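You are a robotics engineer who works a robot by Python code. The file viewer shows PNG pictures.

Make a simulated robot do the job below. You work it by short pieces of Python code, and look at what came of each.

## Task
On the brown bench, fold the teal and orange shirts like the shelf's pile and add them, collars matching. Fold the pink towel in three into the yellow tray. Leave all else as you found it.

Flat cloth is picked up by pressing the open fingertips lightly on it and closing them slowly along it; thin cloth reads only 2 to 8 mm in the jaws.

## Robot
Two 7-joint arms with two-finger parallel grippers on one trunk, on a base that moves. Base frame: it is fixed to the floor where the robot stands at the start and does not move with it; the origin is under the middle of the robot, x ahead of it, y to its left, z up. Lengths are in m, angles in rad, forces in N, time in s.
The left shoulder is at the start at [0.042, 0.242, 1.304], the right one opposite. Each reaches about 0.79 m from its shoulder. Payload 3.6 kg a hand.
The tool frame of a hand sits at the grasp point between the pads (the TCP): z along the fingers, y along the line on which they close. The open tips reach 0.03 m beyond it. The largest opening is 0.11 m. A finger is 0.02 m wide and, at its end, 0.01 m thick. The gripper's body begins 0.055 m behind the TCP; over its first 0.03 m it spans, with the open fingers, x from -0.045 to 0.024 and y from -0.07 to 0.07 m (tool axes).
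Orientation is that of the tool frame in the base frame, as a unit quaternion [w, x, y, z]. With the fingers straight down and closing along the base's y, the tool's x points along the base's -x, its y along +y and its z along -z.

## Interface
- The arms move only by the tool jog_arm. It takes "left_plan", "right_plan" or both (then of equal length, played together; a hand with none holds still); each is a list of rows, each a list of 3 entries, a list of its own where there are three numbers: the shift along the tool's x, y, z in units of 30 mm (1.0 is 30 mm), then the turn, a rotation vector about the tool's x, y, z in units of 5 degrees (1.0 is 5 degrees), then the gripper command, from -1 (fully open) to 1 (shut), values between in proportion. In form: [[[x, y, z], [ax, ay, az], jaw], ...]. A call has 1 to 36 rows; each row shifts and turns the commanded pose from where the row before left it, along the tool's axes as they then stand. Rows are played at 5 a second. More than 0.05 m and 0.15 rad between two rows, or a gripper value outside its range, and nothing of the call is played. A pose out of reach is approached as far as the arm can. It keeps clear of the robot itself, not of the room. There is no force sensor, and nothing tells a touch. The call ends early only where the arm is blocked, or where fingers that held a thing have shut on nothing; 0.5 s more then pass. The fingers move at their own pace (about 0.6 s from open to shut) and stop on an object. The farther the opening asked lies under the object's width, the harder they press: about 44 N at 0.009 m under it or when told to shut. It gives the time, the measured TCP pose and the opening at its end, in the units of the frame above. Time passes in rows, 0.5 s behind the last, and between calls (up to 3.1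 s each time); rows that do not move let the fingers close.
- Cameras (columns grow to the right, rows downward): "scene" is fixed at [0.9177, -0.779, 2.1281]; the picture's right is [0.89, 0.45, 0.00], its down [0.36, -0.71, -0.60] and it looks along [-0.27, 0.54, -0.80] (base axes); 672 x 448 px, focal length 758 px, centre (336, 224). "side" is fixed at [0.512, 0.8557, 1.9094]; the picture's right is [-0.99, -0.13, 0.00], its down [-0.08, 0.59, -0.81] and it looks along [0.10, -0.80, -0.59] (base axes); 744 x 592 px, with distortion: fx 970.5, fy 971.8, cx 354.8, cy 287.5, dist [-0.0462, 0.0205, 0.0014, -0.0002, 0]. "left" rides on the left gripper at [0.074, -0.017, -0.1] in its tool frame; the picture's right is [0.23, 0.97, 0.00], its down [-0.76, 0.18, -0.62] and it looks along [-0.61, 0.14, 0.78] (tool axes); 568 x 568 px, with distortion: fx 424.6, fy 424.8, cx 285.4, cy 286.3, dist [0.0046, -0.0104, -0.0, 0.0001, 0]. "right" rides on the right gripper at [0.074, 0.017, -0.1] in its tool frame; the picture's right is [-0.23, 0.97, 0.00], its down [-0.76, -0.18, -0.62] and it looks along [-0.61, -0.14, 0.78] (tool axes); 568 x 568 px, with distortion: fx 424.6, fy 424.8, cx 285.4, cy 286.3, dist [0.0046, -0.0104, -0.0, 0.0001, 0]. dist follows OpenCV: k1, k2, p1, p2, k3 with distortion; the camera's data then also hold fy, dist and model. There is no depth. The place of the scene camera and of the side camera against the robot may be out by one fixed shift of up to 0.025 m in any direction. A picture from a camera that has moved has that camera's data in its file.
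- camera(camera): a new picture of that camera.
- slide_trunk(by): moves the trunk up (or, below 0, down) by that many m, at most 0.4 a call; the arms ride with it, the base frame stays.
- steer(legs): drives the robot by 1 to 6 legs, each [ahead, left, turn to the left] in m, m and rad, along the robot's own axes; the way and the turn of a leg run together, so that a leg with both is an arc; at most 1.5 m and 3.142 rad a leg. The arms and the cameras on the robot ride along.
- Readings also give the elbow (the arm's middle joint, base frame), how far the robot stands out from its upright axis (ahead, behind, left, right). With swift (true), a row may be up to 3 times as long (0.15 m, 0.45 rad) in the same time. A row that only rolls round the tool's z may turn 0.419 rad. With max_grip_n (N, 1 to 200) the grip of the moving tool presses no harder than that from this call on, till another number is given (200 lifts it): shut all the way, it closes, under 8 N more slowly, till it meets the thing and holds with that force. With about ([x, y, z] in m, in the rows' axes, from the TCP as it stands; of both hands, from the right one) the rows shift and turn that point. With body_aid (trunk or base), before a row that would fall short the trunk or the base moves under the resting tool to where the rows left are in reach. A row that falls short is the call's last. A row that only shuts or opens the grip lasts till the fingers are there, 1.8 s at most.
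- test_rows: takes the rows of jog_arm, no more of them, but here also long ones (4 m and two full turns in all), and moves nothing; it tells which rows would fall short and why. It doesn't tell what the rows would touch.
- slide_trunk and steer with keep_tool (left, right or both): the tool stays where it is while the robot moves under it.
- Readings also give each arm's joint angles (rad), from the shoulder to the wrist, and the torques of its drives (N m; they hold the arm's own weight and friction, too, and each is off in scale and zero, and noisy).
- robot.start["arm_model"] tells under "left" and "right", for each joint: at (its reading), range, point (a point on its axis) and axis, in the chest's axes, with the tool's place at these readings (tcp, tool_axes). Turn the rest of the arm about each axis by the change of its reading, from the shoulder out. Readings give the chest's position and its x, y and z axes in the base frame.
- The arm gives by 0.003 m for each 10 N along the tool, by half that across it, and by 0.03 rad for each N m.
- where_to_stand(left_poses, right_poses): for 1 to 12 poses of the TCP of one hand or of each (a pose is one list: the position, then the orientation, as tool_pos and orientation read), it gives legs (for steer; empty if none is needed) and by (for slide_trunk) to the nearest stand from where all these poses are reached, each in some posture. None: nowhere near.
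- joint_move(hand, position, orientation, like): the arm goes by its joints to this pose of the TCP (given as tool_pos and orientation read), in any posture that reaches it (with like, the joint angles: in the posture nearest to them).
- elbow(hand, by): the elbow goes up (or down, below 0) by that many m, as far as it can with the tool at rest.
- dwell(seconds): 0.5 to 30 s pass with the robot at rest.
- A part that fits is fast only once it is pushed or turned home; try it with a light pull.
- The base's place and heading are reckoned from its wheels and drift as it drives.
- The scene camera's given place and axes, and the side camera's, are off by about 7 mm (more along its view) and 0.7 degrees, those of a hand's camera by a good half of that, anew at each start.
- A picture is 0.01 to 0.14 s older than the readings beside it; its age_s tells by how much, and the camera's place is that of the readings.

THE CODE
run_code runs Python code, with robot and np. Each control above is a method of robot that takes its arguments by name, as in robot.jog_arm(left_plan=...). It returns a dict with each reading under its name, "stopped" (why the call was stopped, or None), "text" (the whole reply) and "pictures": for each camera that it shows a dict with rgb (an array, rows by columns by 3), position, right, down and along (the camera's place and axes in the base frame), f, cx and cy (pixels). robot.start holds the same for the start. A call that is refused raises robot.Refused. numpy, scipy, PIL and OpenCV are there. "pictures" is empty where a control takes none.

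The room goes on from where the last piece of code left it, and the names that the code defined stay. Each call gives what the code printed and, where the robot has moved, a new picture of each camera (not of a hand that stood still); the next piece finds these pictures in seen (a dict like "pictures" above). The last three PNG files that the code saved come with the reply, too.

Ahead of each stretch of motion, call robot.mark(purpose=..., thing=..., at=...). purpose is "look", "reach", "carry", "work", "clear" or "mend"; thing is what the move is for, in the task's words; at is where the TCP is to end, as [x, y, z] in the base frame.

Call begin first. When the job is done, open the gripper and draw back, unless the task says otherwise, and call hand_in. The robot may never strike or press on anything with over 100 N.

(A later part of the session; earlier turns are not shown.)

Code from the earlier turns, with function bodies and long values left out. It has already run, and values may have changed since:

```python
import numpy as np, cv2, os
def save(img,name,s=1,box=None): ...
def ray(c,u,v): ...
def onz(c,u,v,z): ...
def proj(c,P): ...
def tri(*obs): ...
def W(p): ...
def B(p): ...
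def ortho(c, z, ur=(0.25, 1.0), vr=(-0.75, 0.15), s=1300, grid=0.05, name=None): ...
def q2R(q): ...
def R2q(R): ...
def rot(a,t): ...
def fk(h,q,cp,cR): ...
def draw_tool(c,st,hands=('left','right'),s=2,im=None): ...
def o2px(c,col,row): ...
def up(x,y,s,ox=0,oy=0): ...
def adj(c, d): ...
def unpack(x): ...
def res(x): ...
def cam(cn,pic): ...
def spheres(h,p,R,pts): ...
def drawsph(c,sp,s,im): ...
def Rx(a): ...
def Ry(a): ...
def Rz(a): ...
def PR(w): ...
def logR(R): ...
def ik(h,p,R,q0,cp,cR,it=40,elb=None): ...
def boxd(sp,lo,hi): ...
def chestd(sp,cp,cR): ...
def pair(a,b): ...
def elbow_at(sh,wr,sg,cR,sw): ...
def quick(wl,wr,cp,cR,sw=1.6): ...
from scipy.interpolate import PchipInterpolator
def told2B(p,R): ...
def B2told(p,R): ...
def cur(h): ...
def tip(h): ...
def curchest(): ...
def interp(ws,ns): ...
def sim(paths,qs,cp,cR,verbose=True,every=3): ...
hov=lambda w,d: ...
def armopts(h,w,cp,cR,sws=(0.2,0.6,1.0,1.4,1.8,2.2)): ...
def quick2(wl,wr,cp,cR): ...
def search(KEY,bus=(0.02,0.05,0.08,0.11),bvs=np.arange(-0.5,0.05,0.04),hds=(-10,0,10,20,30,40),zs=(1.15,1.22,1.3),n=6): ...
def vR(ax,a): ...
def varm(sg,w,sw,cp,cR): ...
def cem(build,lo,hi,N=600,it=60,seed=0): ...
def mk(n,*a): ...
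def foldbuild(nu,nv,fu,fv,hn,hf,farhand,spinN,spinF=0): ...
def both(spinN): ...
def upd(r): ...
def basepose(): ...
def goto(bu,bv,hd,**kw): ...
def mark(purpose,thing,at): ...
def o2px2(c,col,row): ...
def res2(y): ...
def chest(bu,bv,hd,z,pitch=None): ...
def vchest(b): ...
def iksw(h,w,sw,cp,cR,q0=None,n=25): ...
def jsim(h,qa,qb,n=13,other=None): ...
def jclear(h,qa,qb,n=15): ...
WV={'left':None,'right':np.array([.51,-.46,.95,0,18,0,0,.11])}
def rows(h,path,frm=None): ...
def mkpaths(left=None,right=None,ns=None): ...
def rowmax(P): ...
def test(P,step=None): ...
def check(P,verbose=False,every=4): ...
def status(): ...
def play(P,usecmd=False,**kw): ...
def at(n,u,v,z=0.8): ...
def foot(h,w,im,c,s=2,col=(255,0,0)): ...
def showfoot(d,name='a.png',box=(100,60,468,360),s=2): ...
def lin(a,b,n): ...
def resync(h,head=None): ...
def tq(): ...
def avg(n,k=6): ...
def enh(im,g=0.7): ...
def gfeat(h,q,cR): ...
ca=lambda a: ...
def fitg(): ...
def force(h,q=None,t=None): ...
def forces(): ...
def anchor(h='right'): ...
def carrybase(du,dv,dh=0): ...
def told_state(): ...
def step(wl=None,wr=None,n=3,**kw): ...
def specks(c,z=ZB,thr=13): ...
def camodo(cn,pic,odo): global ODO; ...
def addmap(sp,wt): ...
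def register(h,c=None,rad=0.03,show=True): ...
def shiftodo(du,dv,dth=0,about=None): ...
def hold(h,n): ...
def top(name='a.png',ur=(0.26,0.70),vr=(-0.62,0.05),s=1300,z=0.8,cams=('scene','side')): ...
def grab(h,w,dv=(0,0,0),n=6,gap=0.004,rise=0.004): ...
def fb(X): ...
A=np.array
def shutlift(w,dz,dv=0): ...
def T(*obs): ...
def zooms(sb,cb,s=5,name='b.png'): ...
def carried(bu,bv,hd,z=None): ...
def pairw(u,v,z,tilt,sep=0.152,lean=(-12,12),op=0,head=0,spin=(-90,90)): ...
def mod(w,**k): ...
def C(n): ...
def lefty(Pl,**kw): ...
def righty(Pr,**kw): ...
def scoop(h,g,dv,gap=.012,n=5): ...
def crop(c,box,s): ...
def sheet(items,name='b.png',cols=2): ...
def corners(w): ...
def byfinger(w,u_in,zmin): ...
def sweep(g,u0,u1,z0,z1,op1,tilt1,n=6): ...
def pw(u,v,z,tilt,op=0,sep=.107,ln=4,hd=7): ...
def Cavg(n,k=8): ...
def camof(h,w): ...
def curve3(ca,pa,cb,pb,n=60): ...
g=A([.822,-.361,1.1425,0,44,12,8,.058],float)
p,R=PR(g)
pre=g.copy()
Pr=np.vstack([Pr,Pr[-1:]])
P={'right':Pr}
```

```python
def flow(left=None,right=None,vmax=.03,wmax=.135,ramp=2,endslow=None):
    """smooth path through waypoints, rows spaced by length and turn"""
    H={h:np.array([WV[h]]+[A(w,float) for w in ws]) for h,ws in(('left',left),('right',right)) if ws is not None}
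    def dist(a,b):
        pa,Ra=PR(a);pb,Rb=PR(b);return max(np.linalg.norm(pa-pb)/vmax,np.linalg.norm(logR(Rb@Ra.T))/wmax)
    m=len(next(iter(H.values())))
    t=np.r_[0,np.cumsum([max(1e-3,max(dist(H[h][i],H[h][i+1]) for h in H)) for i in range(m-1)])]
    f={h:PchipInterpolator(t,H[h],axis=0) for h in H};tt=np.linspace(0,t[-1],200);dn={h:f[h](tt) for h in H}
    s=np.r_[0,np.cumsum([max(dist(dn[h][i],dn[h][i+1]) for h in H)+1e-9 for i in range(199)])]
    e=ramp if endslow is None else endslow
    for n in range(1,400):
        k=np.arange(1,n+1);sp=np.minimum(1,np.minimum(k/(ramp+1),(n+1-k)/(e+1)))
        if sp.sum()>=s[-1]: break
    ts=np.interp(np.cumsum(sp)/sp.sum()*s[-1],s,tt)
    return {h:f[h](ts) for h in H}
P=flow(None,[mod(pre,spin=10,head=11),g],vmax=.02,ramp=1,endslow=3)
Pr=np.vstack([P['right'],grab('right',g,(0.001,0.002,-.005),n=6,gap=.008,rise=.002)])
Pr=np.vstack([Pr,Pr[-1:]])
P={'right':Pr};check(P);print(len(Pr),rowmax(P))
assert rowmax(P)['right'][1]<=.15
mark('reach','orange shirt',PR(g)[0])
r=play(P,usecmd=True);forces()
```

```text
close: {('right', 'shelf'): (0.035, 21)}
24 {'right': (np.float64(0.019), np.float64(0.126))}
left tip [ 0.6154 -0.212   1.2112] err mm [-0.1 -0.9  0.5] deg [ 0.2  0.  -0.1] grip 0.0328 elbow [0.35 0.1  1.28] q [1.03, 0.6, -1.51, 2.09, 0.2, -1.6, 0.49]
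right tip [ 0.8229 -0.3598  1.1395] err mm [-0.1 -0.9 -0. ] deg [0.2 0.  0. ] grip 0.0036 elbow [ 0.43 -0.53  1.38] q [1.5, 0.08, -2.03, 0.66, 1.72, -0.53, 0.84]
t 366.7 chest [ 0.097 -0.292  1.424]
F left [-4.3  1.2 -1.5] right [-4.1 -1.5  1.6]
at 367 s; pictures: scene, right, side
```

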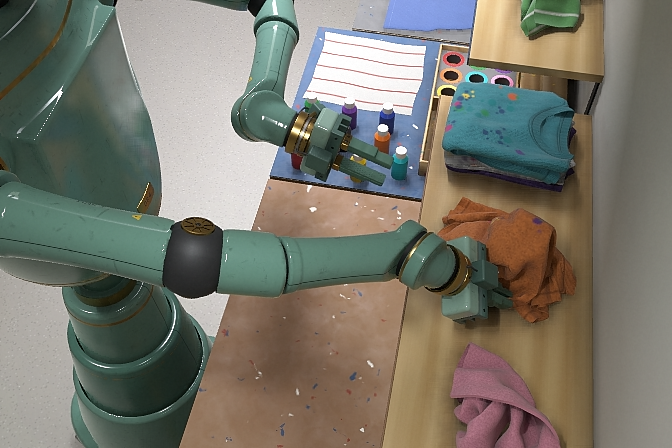

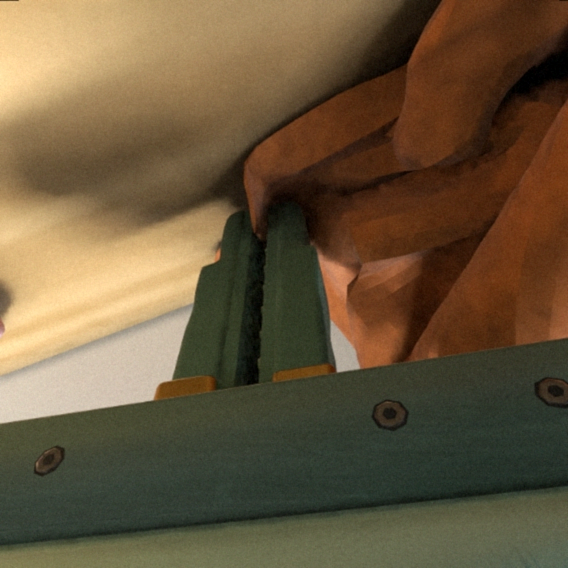

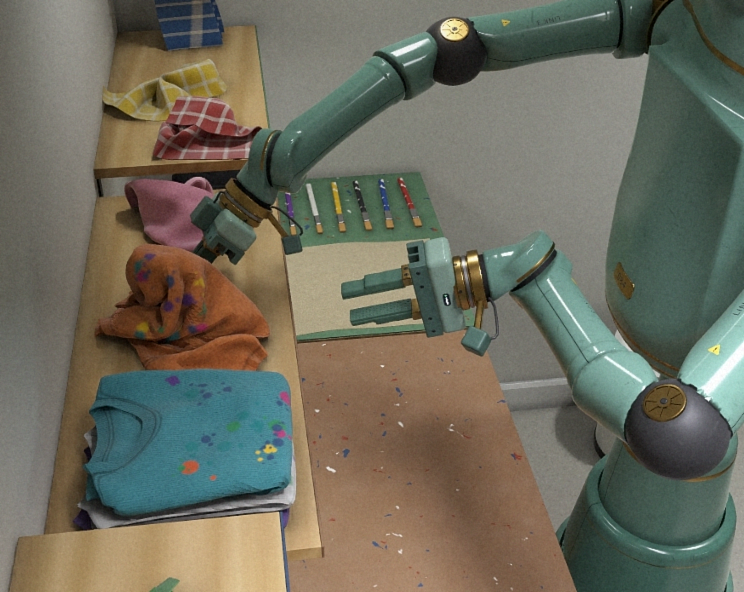

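```python
Rw=[[.785,-.355,1.25,0,52,10,10,0],[.67,-.345,1.41,0,64,5,18,0],[.53,-.335,1.46,0,72,0,28,0]]
Lw=[[.585,-.17,1.225,-70,77,-4,-22,.04],[.54,-.135,1.25,-40,78,-2,-45,.04],[.51,-.13,1.27,-20,80,0,-60,.04]]
P=flow(Lw,Rw,vmax=.028);check(P,True,4);print(len(P['left']),rowmax(P));test(P)
for n in('scene','side'): print(n,proj(C(n),W(A([[.53,-.335,1.46],[.53,-.335,1.28],[.53,-.335,.92]]))).round().tolist())
print(proj(camof('left',A(Lw[-1],float)),W(A([[.53,-.335,1.46],[.53,-.335,1.28],[.53,-.335,1.1]]))).round().tolist())
```

```text
0  l q[ 1.   0.6 -1.5  2.1  0.2 -1.6  0.5] e0.000 el[0.35 0.11 1.28] d0.35 r q[ 1.5  0.1 -2.1  0.7  1.7 -0.5  0.9] e0.000 el[ 0.43 -0.54  1.39] d0.58
4  l q[ 1.   0.9 -1.5  2.2  0.  -1.1  0.6] e0.000 el[0.3  0.18 1.31] d0.31 r q[ 1.9  0.2 -2.2  1.2  1.2 -0.6  1.6] e0.000 el[ 0.42 -0.58  1.49] d0.52
8  l q[ 1.   1.2 -1.5  2.3 -0.1 -0.6  0.8] e0.000 el[0.25 0.22 1.34] d0.30 r q[ 2.1  0.4 -2.2  1.6  1.1 -0.7  1.8] e0.000 el[ 0.39 -0.62  1.55] d0.46
12  l q[ 1.   1.3 -1.4  2.3 -0.2 -0.2  0.9] e0.000 el[0.21 0.24 1.36] d0.31 r q[ 2.3  0.5 -2.1  2.   1.  -0.9  1.9] e0.000 el[ 0.35 -0.66  1.59] d0.39
16  l q[ 0.9  1.4 -1.3  2.2 -0.2  0.2  1. ] e0.000 el[0.2  0.25 1.37] d0.32 r q[ 2.4  0.6 -2.   2.3  1.  -1.   2.1] e0.000 el[ 0.3  -0.7   1.61] d0.29
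18  l q[ 0.9  1.4 -1.3  2.2 -0.2  0.2  1. ] e0.000 el[0.2  0.25 1.38] d0.33 r q[ 2.5  0.7 -2.   2.4  1.  -1.1  2.1] e0.000 el[ 0.29 -0.7   1.62] d0.27
close: {('right', 'shelf'): (0.044, 0)}
19 {'left': (np.float64(0.014), np.float64(0.09)), 'right': (np.float64(0.027), np.float64(0.043))}
test (step 1): every row is in reach {'left': (np.float64(0.014), np.float64(0.09)), 'right': (np.float64(0.027), np.float64(0.043))}
scene [[315.0, 107.0], [318.0, 200.0], [322.0, 325.0]]
side [[406.0, 57.0], [400.0, 192.0], [391.0, 404.0]]
[[224.0, 351.0], [181.0, 163.0], [109.0, -155.0]]
at 367 s; pictures: scene, side
```

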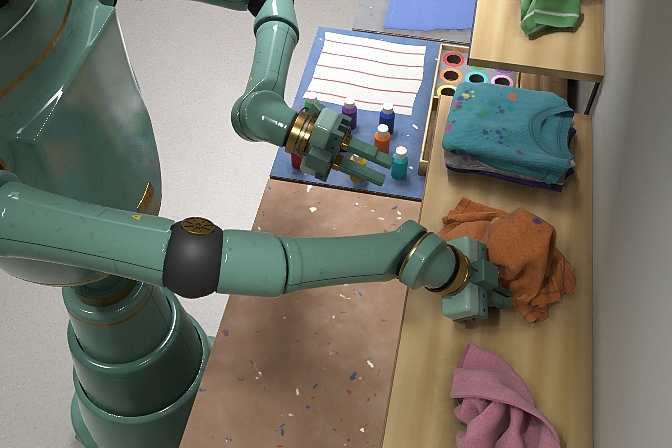

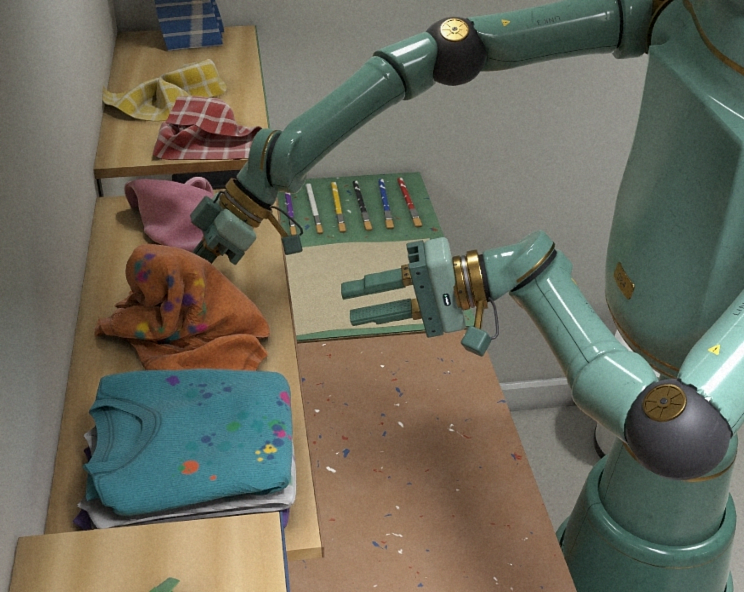

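```python
Rw=[[.785,-.355,1.25,0,50,10,10,0],[.675,-.345,1.40,0,55,5,20,0],[.54,-.33,1.44,0,58,0,32,0]]
Lw=[[.585,-.17,1.22,-70,77,-4,-22,.04],[.545,-.135,1.24,-40,78,-2,-45,.04],[.52,-.13,1.25,-15,80,0,-62,.04]]
P=flow(Lw,Rw,vmax=.027,endslow=4);check(P,True,30);print(len(P['left']),rowmax(P))
mark('carry','orange shirt',PR(A(Rw[-1],float))[0])
r=play(P,usecmd=False)
```

```text
0  l q[ 1.   0.6 -1.5  2.1  0.2 -1.6  0.5] e0.000 el[0.35 0.11 1.28] d0.35 r q[ 1.5  0.1 -2.1  0.7  1.7 -0.5  0.9] e0.000 el[ 0.43 -0.54  1.39] d0.58
19  l q[ 0.9  1.3 -1.2  2.1 -0.3  0.3  1.1] e0.000 el[0.2  0.24 1.36] d0.35 r q[ 2.5  0.6 -2.1  2.2  1.4 -0.8  1.6] e0.000 el[ 0.29 -0.69  1.63] d0.31
close: {('right', 'shelf'): (0.044, 0)}
20 {'left': (np.float64(0.014), np.float64(0.093)), 'right': (np.float64(0.026), np.float64(0.043))}
left tip [ 0.5198 -0.1302  1.2495] err mm [-0.1 -0.2 -0.4] deg [ 0.   0.1 -0.1] grip 0.0389 elbow [0.21 0.24 1.36] q [0.9, 1.31, -1.26, 2.1, -0.26, 0.32, 1.02]
right tip [ 0.539  -0.3297  1.4392] err mm [-1.   0.4 -0.8] deg [ 0.1  0.1 -0.3] grip 0.0032 elbow [ 0.3  -0.7   1.62] q [2.45, 0.64, -2.0, 2.24, 1.38, -0.91, 1.64]
t 371.1 chest [ 0.097 -0.293  1.424]
at 371 s; pictures: scene, right, left, side
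```

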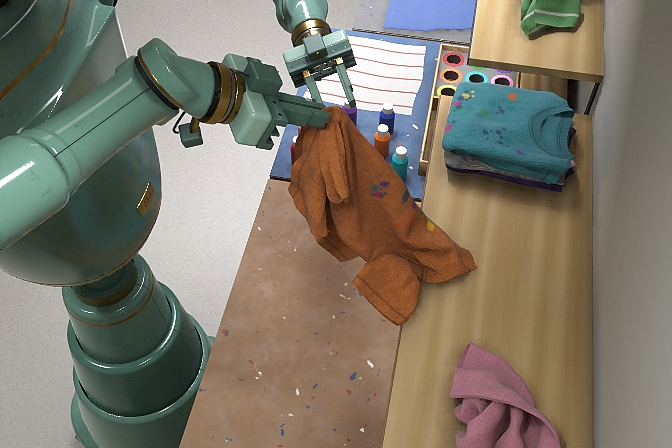

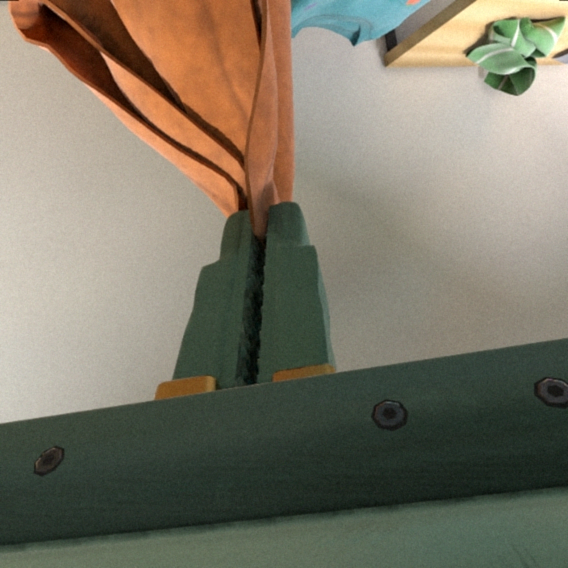

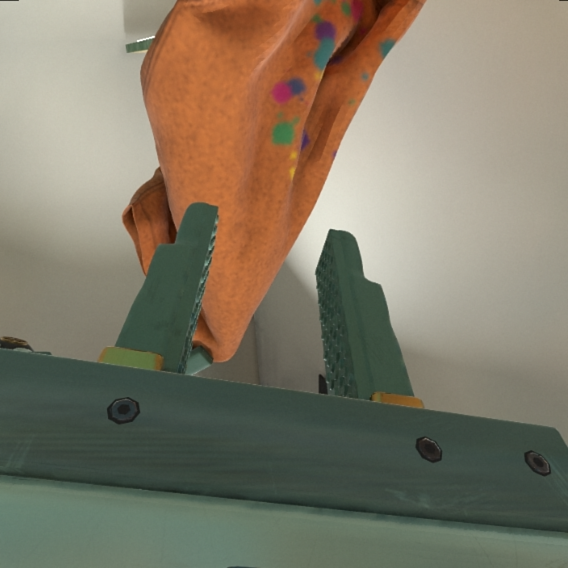

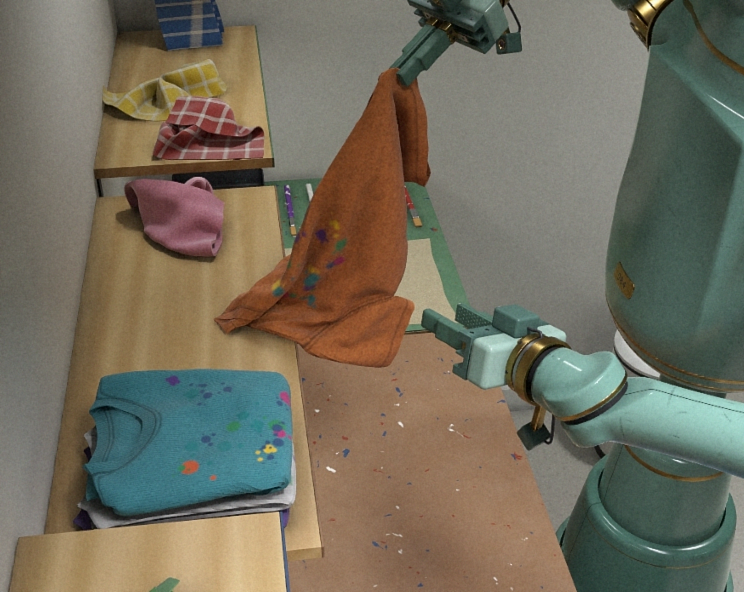

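```python
cs={n:Cavg(n,10) for n in('scene','side','left','right')}
sheet([(cs['scene'],(275,90,490,335),4.5)],'a.png',1)
sheet([(cs['side'],(200,50,460,380),3.5)],'b.png',1)
sheet([(cs['left'],(100,0,440,380),2.6),(cs['right'],(0,0,340,260),3)],'c.png',2)
```

```text
at 373 s; pictures: a.png, b.png
```

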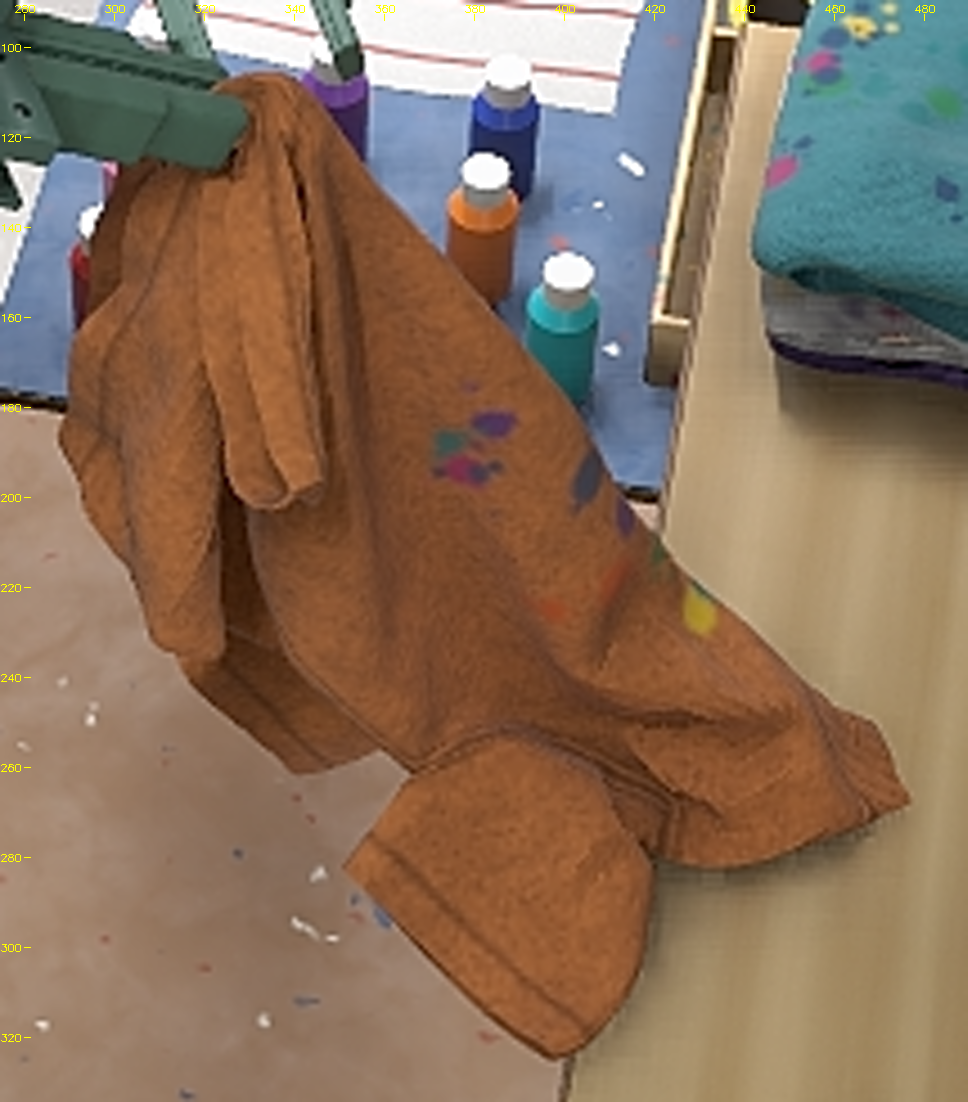

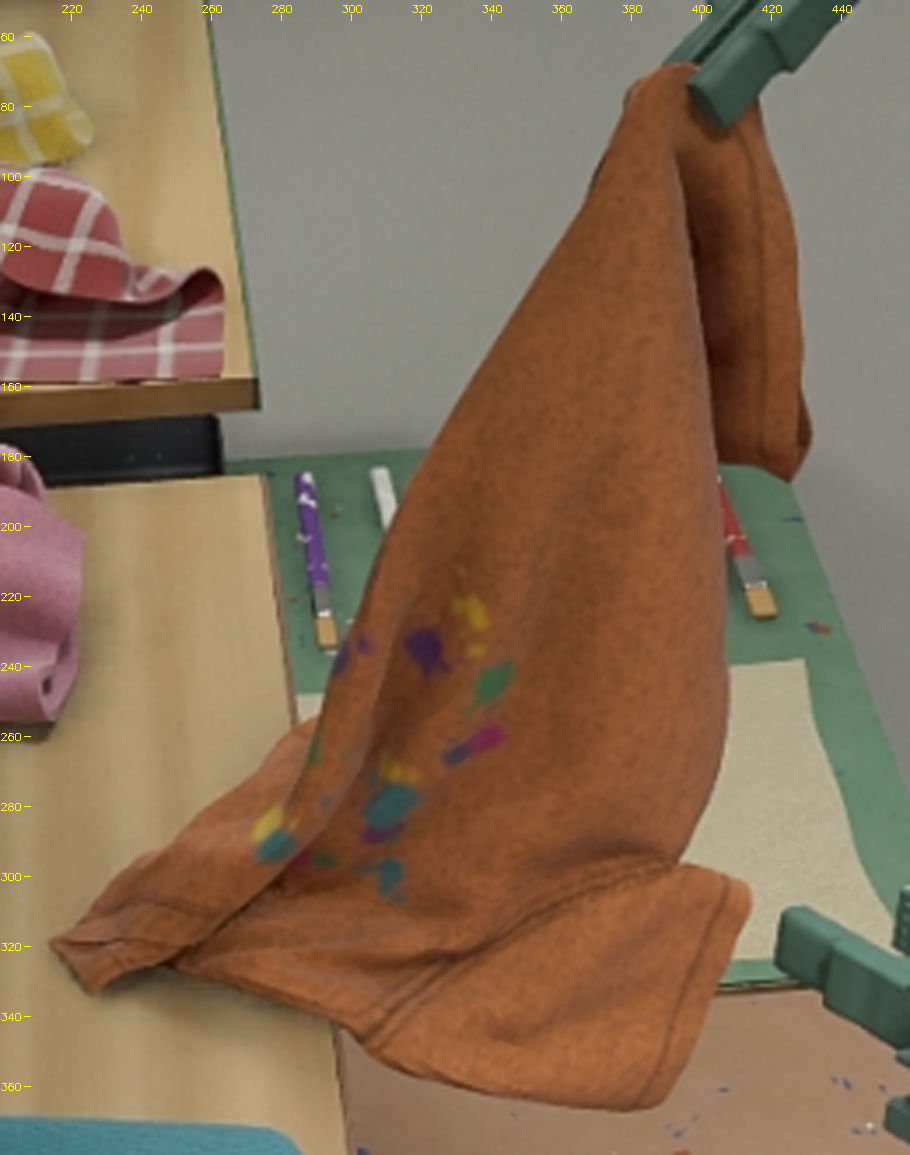

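```python
sheet([(cs['left'],(100,100,300,380),3)],'d.png',1)
sheet([(cs['right'],(0,0,340,260),3)],'e.png',1)
print(T((cs['side'],427,186),(cs['left'],124,213)),T((cs['side'],427,186),(cs['left'],159,168)),T((cs['side'],431,175),(cs['left'],124,213)))
print(T((cs['side'],427,186),(cs['scene'],288,186)),T((cs['side'],427,186),(cs['scene'],292,165)),T((cs['side'],427,186),(cs['scene'],310,232)))
```

```text
(array([ 0.494, -0.333,  1.289]), [0.0031, 0.0031]) (array([ 0.509, -0.346,  1.271]), [0.0177, 0.0177]) (array([ 0.491, -0.347,  1.295]), [0.0015, 0.0015])
(array([ 0.492, -0.33 ,  1.291]), [0.0058, 0.0058]) (array([ 0.495, -0.305,  1.307]), [0.0084, 0.0084]) (array([ 0.507, -0.373,  1.26 ]), [0.0201, 0.0201])
at 373 s; pictures: d.png, e.png
```

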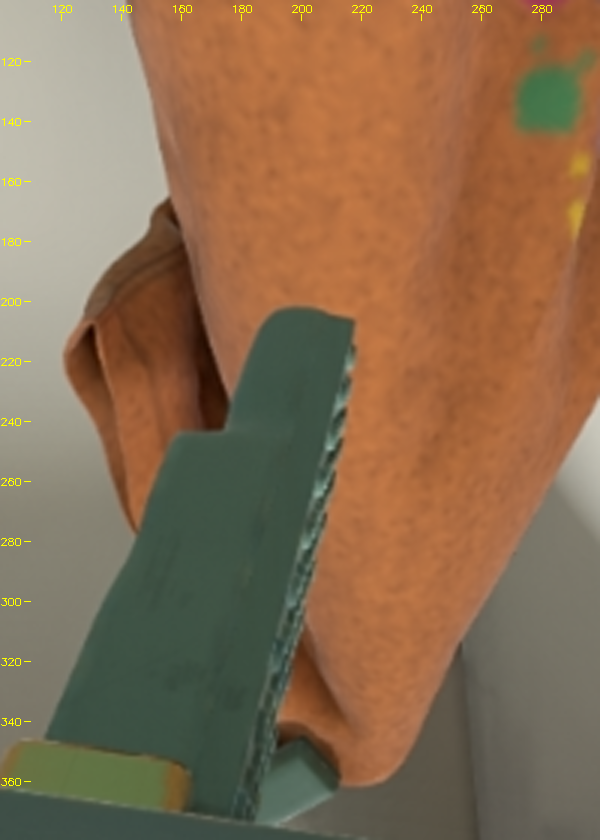

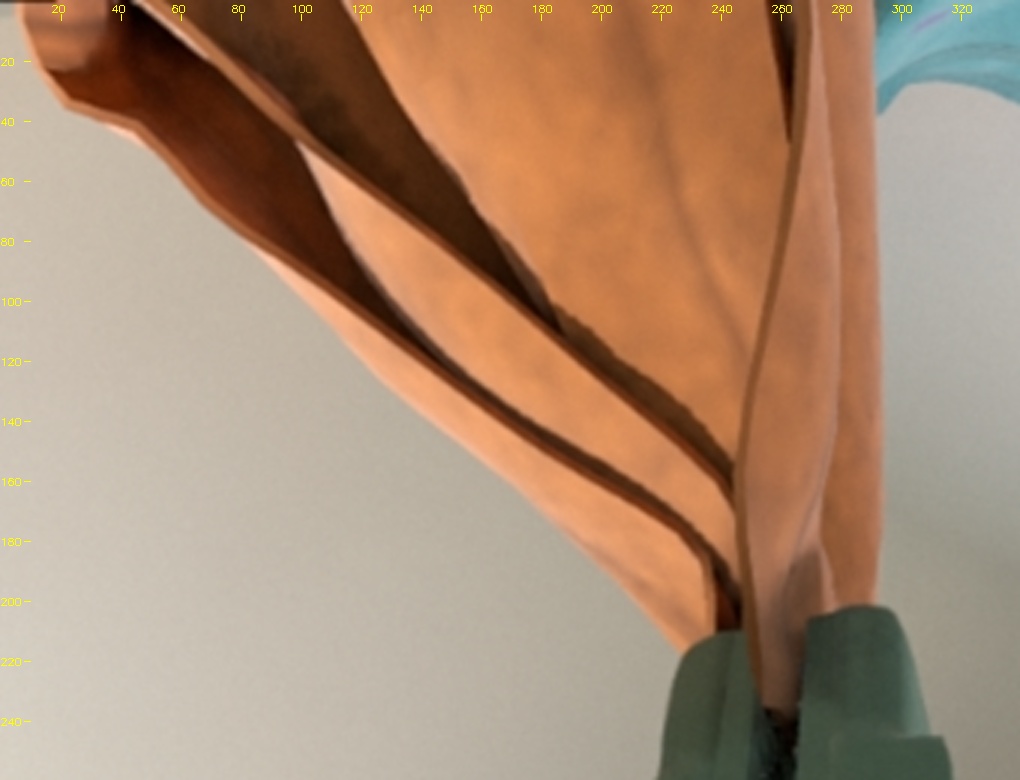

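```python
cl,sd,sc=cs['left'],cs['side'],cs['scene']
print('corner',T((sd,427,186),(cl,130,206)),T((sd,427,186),(cl,130,206),(sc,289,184)))
print('back bulge',T((sd,431.5,175),(cl,122,218)),T((sd,431.5,175),(cl,122,218),(sc,288,186)))
print('low edge');curve3(cl,[(138,188),(150,178),(156,168)],sc,[(288,187),(292,198),(296,207),(304,216),(308,232)])
curve3(cl,[(138,188),(150,178),(156,168)],sd,[(427,187),(418,183),(406,182)])
print('front hem');curve3(cl,[(132,215),(136,235),(141,255)],sd,[(428,184),(428,160),(428,130),(425,110),(417,82)])
print('flank');curve3(cl,[(145,110),(155,160),(165,195),(175,228)],sd,[(400,285),(407,255),(407,220),(404,180),(400,140),(396,110)])
sheet([(sc,(275,140,355,250),8),(sd,(385,120,445,200),10)],'d.png',2)
```

```text
corner (array([ 0.497, -0.335,  1.287]), [0.0002, 0.0002]) (array([ 0.494, -0.328,  1.289]), [0.0044, 0.0052, 0.0079])
back bulge (array([ 0.49 , -0.343,  1.297]), [0.0001, 0.0001]) (array([ 0.489, -0.338,  1.299]), [0.002, 0.0032, 0.0029])
low edge
(138, 188) [299. 210.] [ 0.508 -0.359  1.28 ] [0.0, 0.0]
(150, 178) [306. 223.] [ 0.522 -0.376  1.277] [0.0, 0.0]
(156, 168) [308. 231.] [ 0.528 -0.386  1.272] [0.0016, 0.0016]
(138, 188) [414. 183.] [ 0.508 -0.357  1.279] [0.0001, 0.0001]
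(150, 178) [406. 182.] [ 0.518 -0.365  1.276] [0.0019, 0.0019]
(156, 168) [406. 182.] [ 0.521 -0.37   1.271] [0.0063, 0.0063]
front hem
(132, 215) [428. 184.] [ 0.496 -0.33   1.292] [0.0, 0.0]
(136, 235) [428. 170.] [ 0.496 -0.335  1.31 ] [0.0001, 0.0001]
(141, 255) [428. 156.] [ 0.497 -0.336  1.328] [0.0001, 0.0001]
flank
(145, 110) [407. 233.] [ 0.52  -0.332  1.22 ] [0.0001, 0.0001]
(155, 160) [406. 209.] [ 0.521 -0.335  1.255] [0.0001, 0.0001]
(165, 195) [405. 191.] [ 0.524 -0.335  1.282] [0.0002, 0.0002]
(175, 228) [403. 171.] [ 0.528 -0.335  1.311] [0.0001, 0.0001]
at 373 s; pictures: d.png
```

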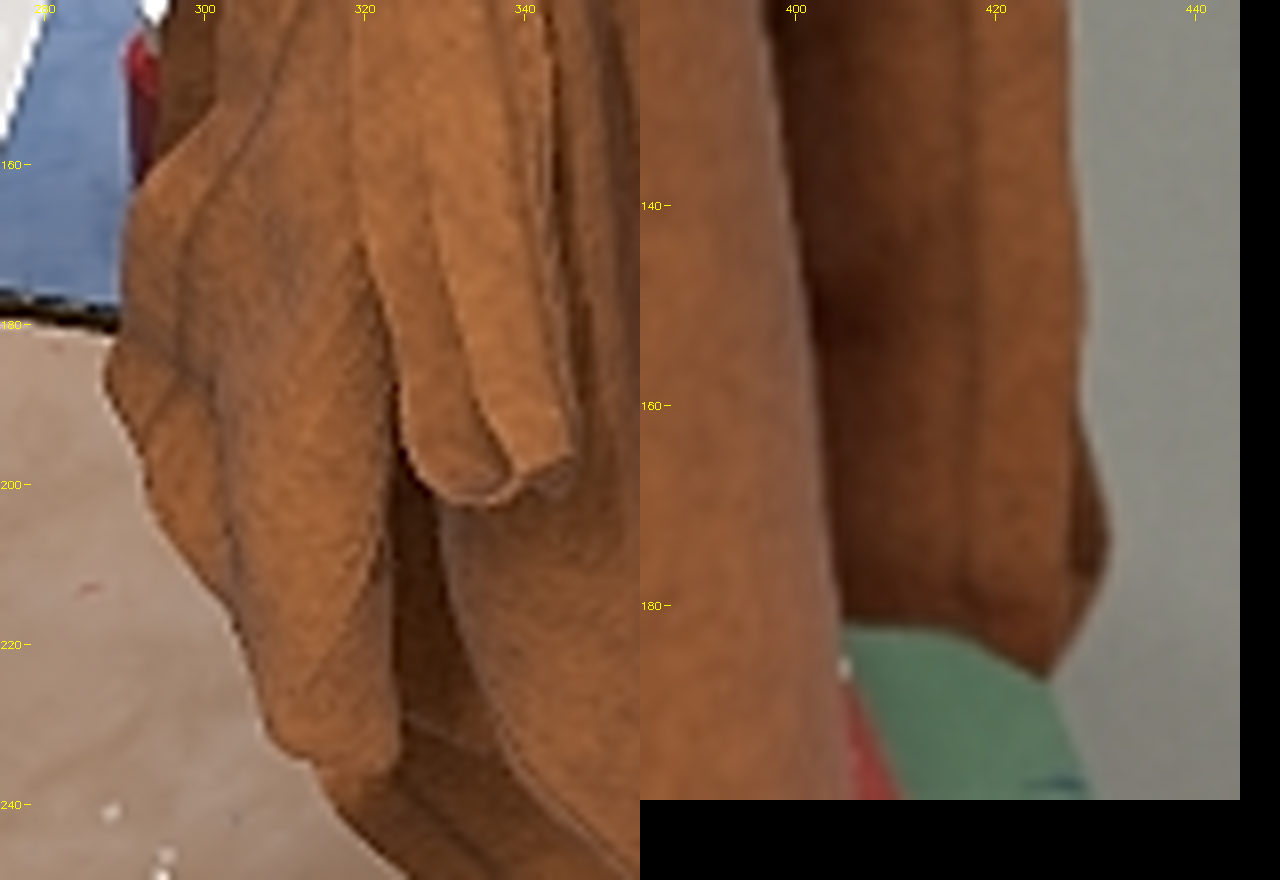

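```python
g=A([.5068,-.360,1.292,0,79,0,-58,.034]);p,R=PR(g)
pre=g.copy();pre[:3]-=0.06*R[:,2]
P=flow([[.485,-.22,1.28,-7,80,0,-60,.036],pre],None,vmax=.028,ramp=1,endslow=2);P['right']=hold('right',len(P['left']));check(P,True,30);print(len(P['left']),rowmax(P))
mark('reach','orange shirt hem corner',p)
r=play(P,usecmd=True)
cl=Cavg('left',6);showfoot({'left':g},'d.png',box=(120,60,420,340),s=3)
```

```text
0  l q[ 0.9  1.3 -1.3  2.1 -0.3  0.3  1.1] e0.000 el[0.21 0.24 1.36] d0.34 r q[ 2.4  0.6 -2.   2.2  1.4 -0.9  1.6] e0.000 el[ 0.3  -0.7   1.62] d0.32
8  l q[ 1.3  0.8 -1.6  2.4  0.2 -0.7  1.5] e0.000 el[0.34 0.16 1.36] d0.27 r q[ 2.4  0.6 -2.   2.2  1.4 -0.9  1.6] e0.000 el[ 0.3  -0.7   1.62] d0.32
close: {}
9 {'left': (np.float64(0.026), np.float64(0.039)), 'right': (np.float64(0.001), np.float64(0.005))}
left tip [ 0.476  -0.3101  1.3036] err mm [ 0.3 -0.1  0.1] deg [ 0.1 -0.   0.1] grip 0.0356 elbow [0.34 0.16 1.36] q [1.34, 0.84, -1.63, 2.42, 0.18, -0.7, 1.53]
right tip [ 0.5393 -0.3295  1.439 ] err mm [-0.7  0.6 -1. ] deg [ 0.1  0.1 -0.3] grip 0.0032 elbow [ 0.3  -0.7   1.62] q [2.45, 0.64, -2.0, 2.24, 1.39, -0.91, 1.64]
t 375.1 chest [ 0.097 -0.292  1.424]
at 375 s; pictures: scene, left, side, d.png
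```

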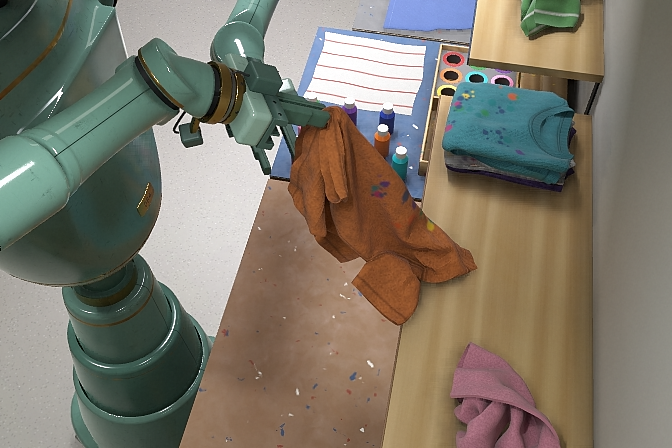

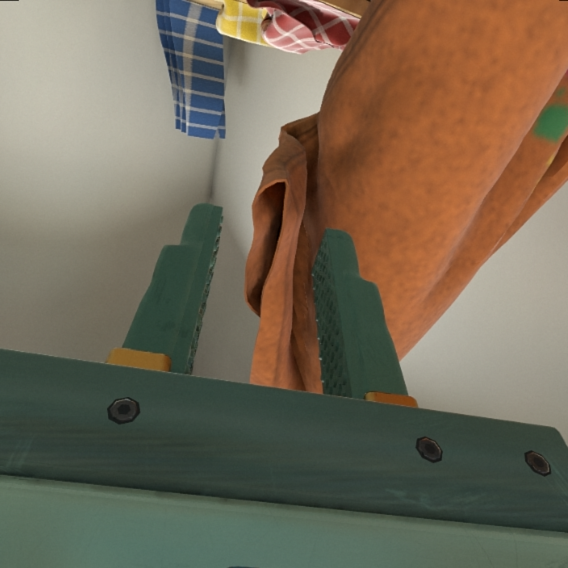

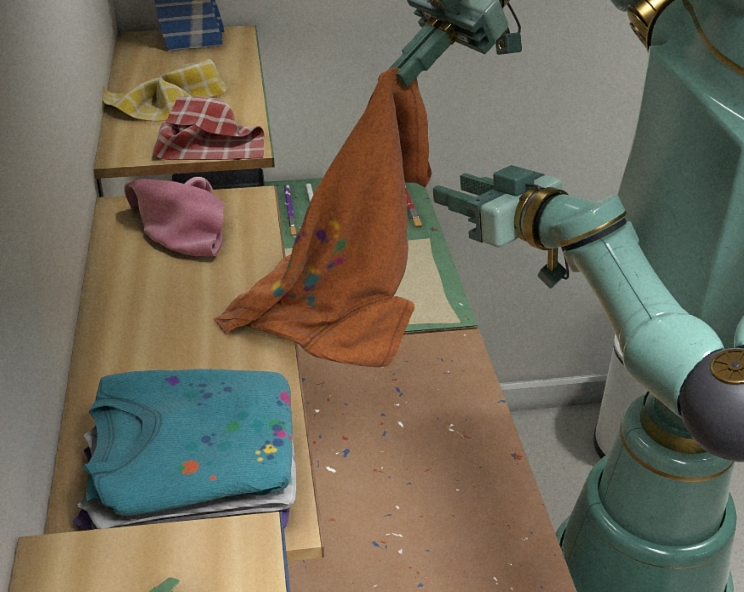

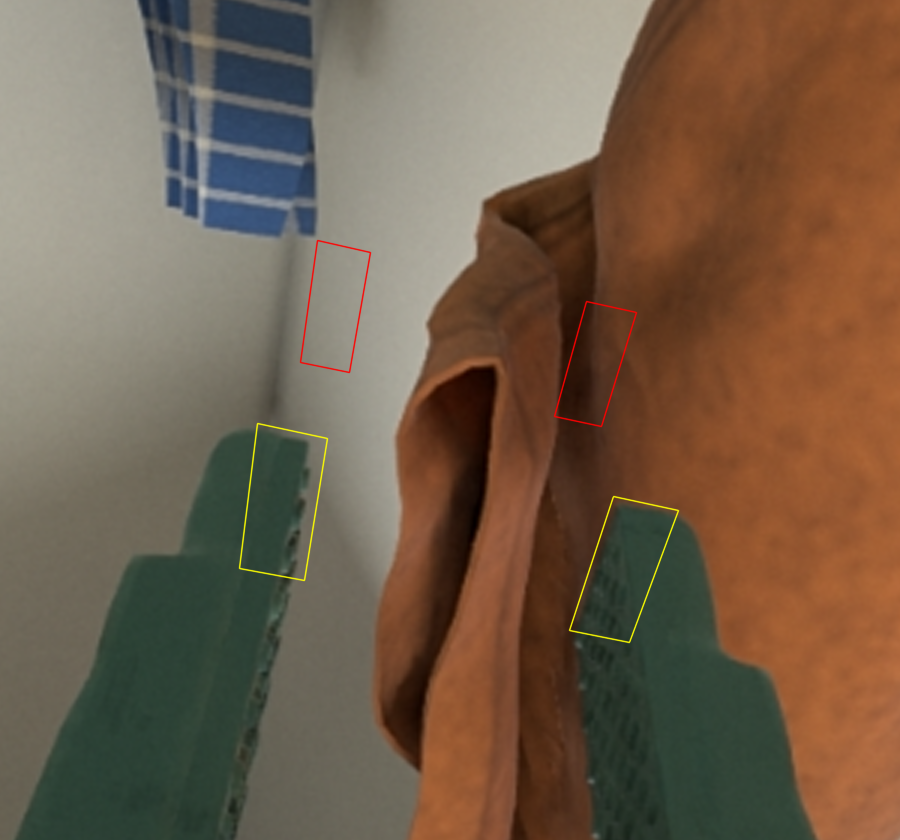

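```python
q=T((cl,286,181),(cs['left'],130,206),(Cavg('side',4),427,186));print(q)
p,R=PR(g);print('corner in tool axes from tip',((q[0]-g[:3])@R).round(4))
sheet([(Cavg('left',10),(230,100,340,260),7)],'d.png',1)
```

```text
(array([ 0.496, -0.335,  1.288]), [0.0015, 0.001, 0.0006])
corner in tool axes from tip [ 0.0091  0.0041 -0.0257]
at 375 s; pictures: d.png
```

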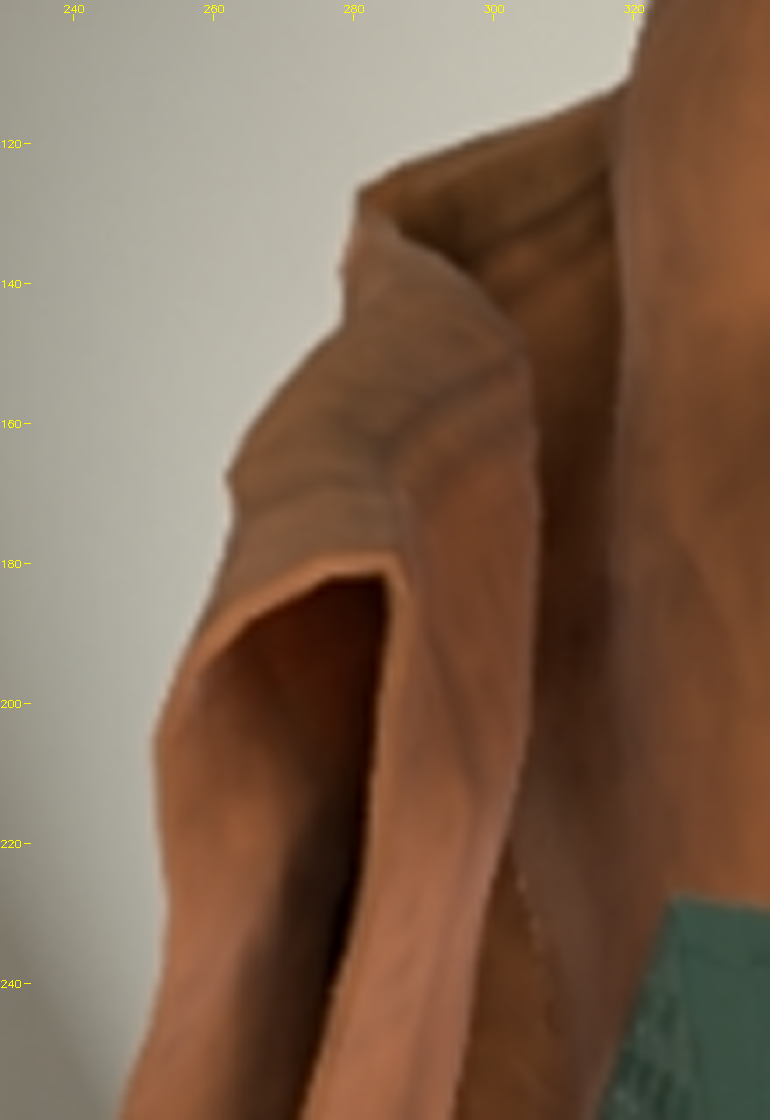

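```python
g2=g.copy();g2[:3]+=0.003*R[:,1]-0.001*R[:,0]
Pl=np.vstack([interp([WV['left'],g2],[5]),lin(g2,mod(g2,op=.01),2),[mod(g2,op=0)]*2])
mark('reach','orange shirt hem corner',PR(g2)[0])
r=lefty(Pl)
```

```text
left tip [ 0.5098 -0.3589  1.2933] err mm [ 0.3 -0.4  0.4] deg [0.  0.2 0.1] grip 0.0029 elbow [0.38 0.11 1.36] q [1.34, 0.64, -1.63, 2.23, 0.18, -0.7, 1.54]
right tip [ 0.5393 -0.3296  1.439 ] err mm [-0.7  0.5 -1. ] deg [ 0.1  0.1 -0.3] grip 0.0032 elbow [ 0.3  -0.7   1.62] q [2.45, 0.64, -2.0, 2.24, 1.39, -0.91, 1.64]
t 379.7 chest [ 0.097 -0.292  1.423]
at 380 s; pictures: scene, left, side
```

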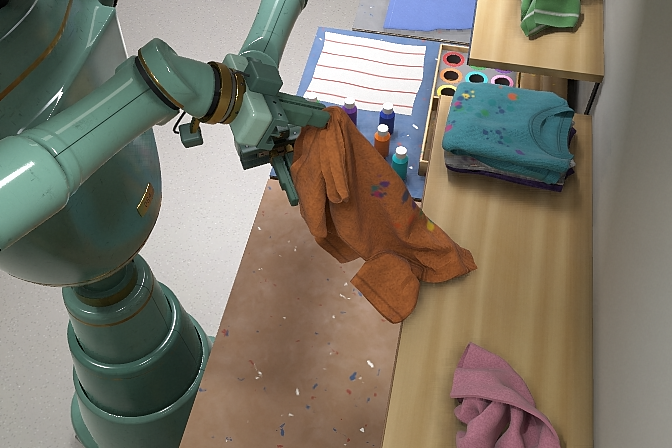

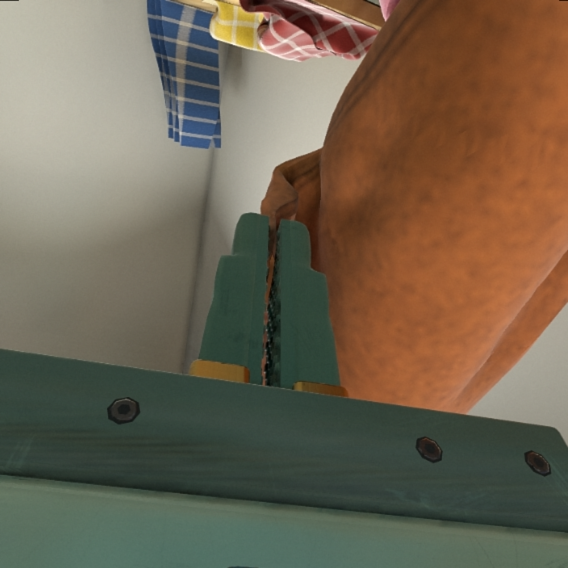

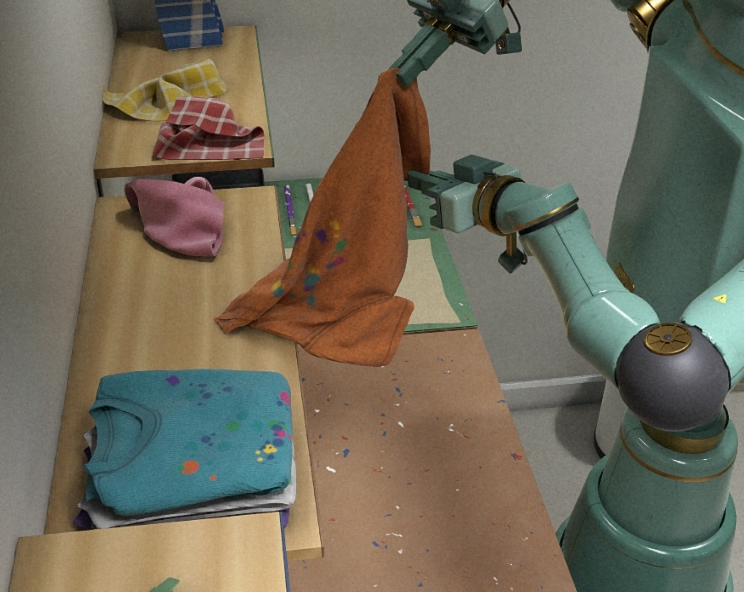

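```python
Lw=[[.492,-.28,1.33,-20,66,-3,-50,0],[.51,-.228,1.41,-50,45,-15,-25,0],[.52,-.215,1.465,-70,33,-22,-10,0],[.52,-.21,1.475,-75,30,-22,-8,0],[.52,-.205,1.48,-78,30,-22,-6,0]]
Rw=[[.54,-.35,1.435,0,59,0,35,0],[.535,-.355,1.39,0,63,0,42,0],[.53,-.315,1.365,0,66,0,48,0],[.51,-.355,1.33,0,70,0,50,.04],[.455,-.43,1.18,0,82,0,50,.04]]
P=mkpaths(Lw,Rw,[5,5,4,4,8]);P['right'][:14,7]=0;P['right'][14:,7]=.04
# let the jaws open before the hand draws away
d=np.linalg.norm(P['left'][:15,:3]-P['right'][:15,:3],axis=1);print(d.round(3))
check(P,True,5);print(rowmax(P));test(P)
```

```text
[0.15  0.143 0.137 0.136 0.135 0.13  0.124 0.121 0.124 0.131 0.134 0.133 0.135 0.142 0.154]
0  l q[ 1.4  0.7 -1.6  2.3  0.2 -0.7  1.5] e0.000 el[0.37 0.12 1.36] d0.31 r q[ 2.4  0.6 -2.   2.2  1.4 -0.9  1.6] e0.000 el[ 0.3  -0.7   1.62] d0.31
5  l q[ 2.   0.8 -1.9  2.5  0.8 -0.8  1.2] e0.000 el[0.33 0.16 1.5 ] d0.26 r q[ 2.4  0.8 -2.   2.3  1.3 -0.8  1.5] e0.000 el[ 0.29 -0.73  1.59] d0.30
10  l q[ 2.5  0.7 -2.   2.2  1.9 -0.9  0.5] e0.000 el[0.28 0.14 1.62] d0.33 r q[ 2.2  0.9 -2.   2.4  1.  -0.7  1.5] e0.000 el[ 0.31 -0.76  1.54] d0.29
15  l q[ 2.5  0.7 -1.9  2.   2.3 -1.2  0.2] e0.000 el[0.28 0.13 1.63] d0.38 r q[ 2.   0.9 -1.9  2.4  0.7 -0.7  1.5] e0.000 el[ 0.32 -0.76  1.49] d0.28
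20  l q[ 2.5  0.7 -1.9  1.9  2.4 -1.2  0.2] e0.000 el[0.28 0.13 1.63] d0.39 r q[ 1.4  1.2 -1.8  2.5 -0.1 -0.5  1.6] e0.000 el[ 0.25 -0.82  1.39] d0.25
25  l q[ 2.5  0.7 -1.9  1.9  2.4 -1.2  0.2] e0.000 el[0.27 0.13 1.63] d0.39 r q[ 0.7  1.3 -1.5  2.3 -1.3 -0.4  2.4] e0.000 el[ 0.19 -0.83  1.33] d0.30
close: {}
{'left': (np.float64(0.023), np.float64(0.095)), 'right': (np.float64(0.031), np.float64(0.035))}
test (step 1): every row is in reach {'left': (np.float64(0.023), np.float64(0.095)), 'right': (np.float64(0.031), np.float64(0.035))}
at 380 s; pictures: scene, side
```

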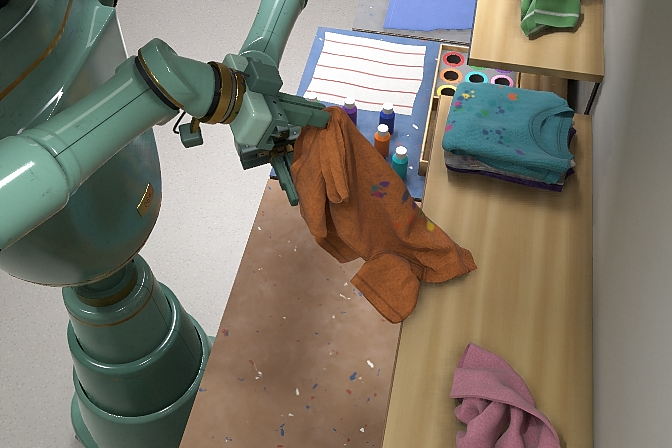

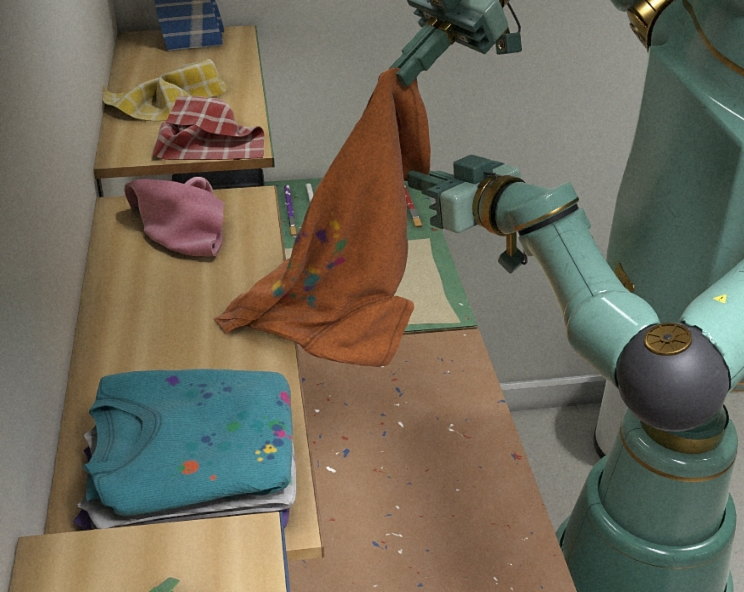

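```python
P1=mkpaths(Lw[:3],Rw[:3],[5,5,4])
wl,wr=P1['left'][-1],mod(P1['right'][-1],op=.036)
Pl=np.vstack([P1['left'],[wl],interp([wl,Lw[3],Lw[4]],[4,7])])
Pr=np.vstack([P1['right'],[wr],interp([wr,[.51,-.375,1.32,0,66,0,55,.04],[.485,-.42,1.19,0,72,0,60,.04]],[4,7])])
P={'left':Pl,'right':Pr};check(P,True,5);print(rowmax(P))
mark('work','orange shirt',PR(Pl[-1])[0])
r=play(P,usecmd=True)
```

```text
0  l q[ 1.4  0.7 -1.6  2.3  0.2 -0.7  1.5] e0.000 el[0.37 0.12 1.36] d0.31 r q[ 2.4  0.6 -2.   2.2  1.4 -0.9  1.6] e0.000 el[ 0.3  -0.7   1.62] d0.31
5  l q[ 2.   0.8 -1.9  2.5  0.8 -0.8  1.2] e0.000 el[0.33 0.16 1.5 ] d0.26 r q[ 2.4  0.8 -2.   2.3  1.3 -0.8  1.5] e0.000 el[ 0.29 -0.73  1.59] d0.30
10  l q[ 2.5  0.7 -2.   2.2  1.9 -0.9  0.5] e0.000 el[0.28 0.14 1.62] d0.33 r q[ 2.2  0.9 -2.   2.4  0.9 -0.7  1.5] e0.000 el[ 0.31 -0.76  1.54] d0.28
15  l q[ 2.5  0.7 -2.   2.   2.3 -1.1  0.3] e0.000 el[0.28 0.13 1.63] d0.38 r q[ 2.   0.8 -2.   2.3  0.8 -0.7  1.5] e0.000 el[ 0.33 -0.75  1.51] d0.29
20  l q[ 2.5  0.7 -1.9  1.9  2.4 -1.2  0.2] e0.000 el[0.28 0.13 1.63] d0.39 r q[ 1.9  1.2 -2.1  2.4  0.5 -0.3  1.1] e0.000 el[ 0.26 -0.81  1.45] d0.28
25  l q[ 2.5  0.7 -1.9  1.9  2.4 -1.2  0.2] e0.000 el[0.27 0.13 1.63] d0.39 r q[ 1.1  1.3 -1.6  2.2  0.   0.   1.1] e0.000 el[ 0.22 -0.82  1.36] d0.32
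close: {}
{'left': (np.float64(0.023), np.float64(0.095)), 'right': (np.float64(0.027), np.float64(0.041))}
left tip [ 0.52   -0.2042  1.4798] err mm [ 0.1  0.9 -0.2] deg [ 0.   0.2 -0.2] grip 0.0029 elbow [0.28 0.13 1.62] q [2.51, 0.7, -1.9, 1.94, 2.35, -1.25, 0.19]
right tip [ 0.4842 -0.4204  1.1897] err mm [-0.8 -0.3 -0.2] deg [-0.4 -0.2  0. ] grip 0.0396 elbow [ 0.22 -0.82  1.36] q [1.06, 1.26, -1.61, 2.23, 0.04, -0.0, 1.05]
t 385.6 chest [ 0.097 -0.292  1.424]
at 386 s; pictures: scene, right, left, side
```

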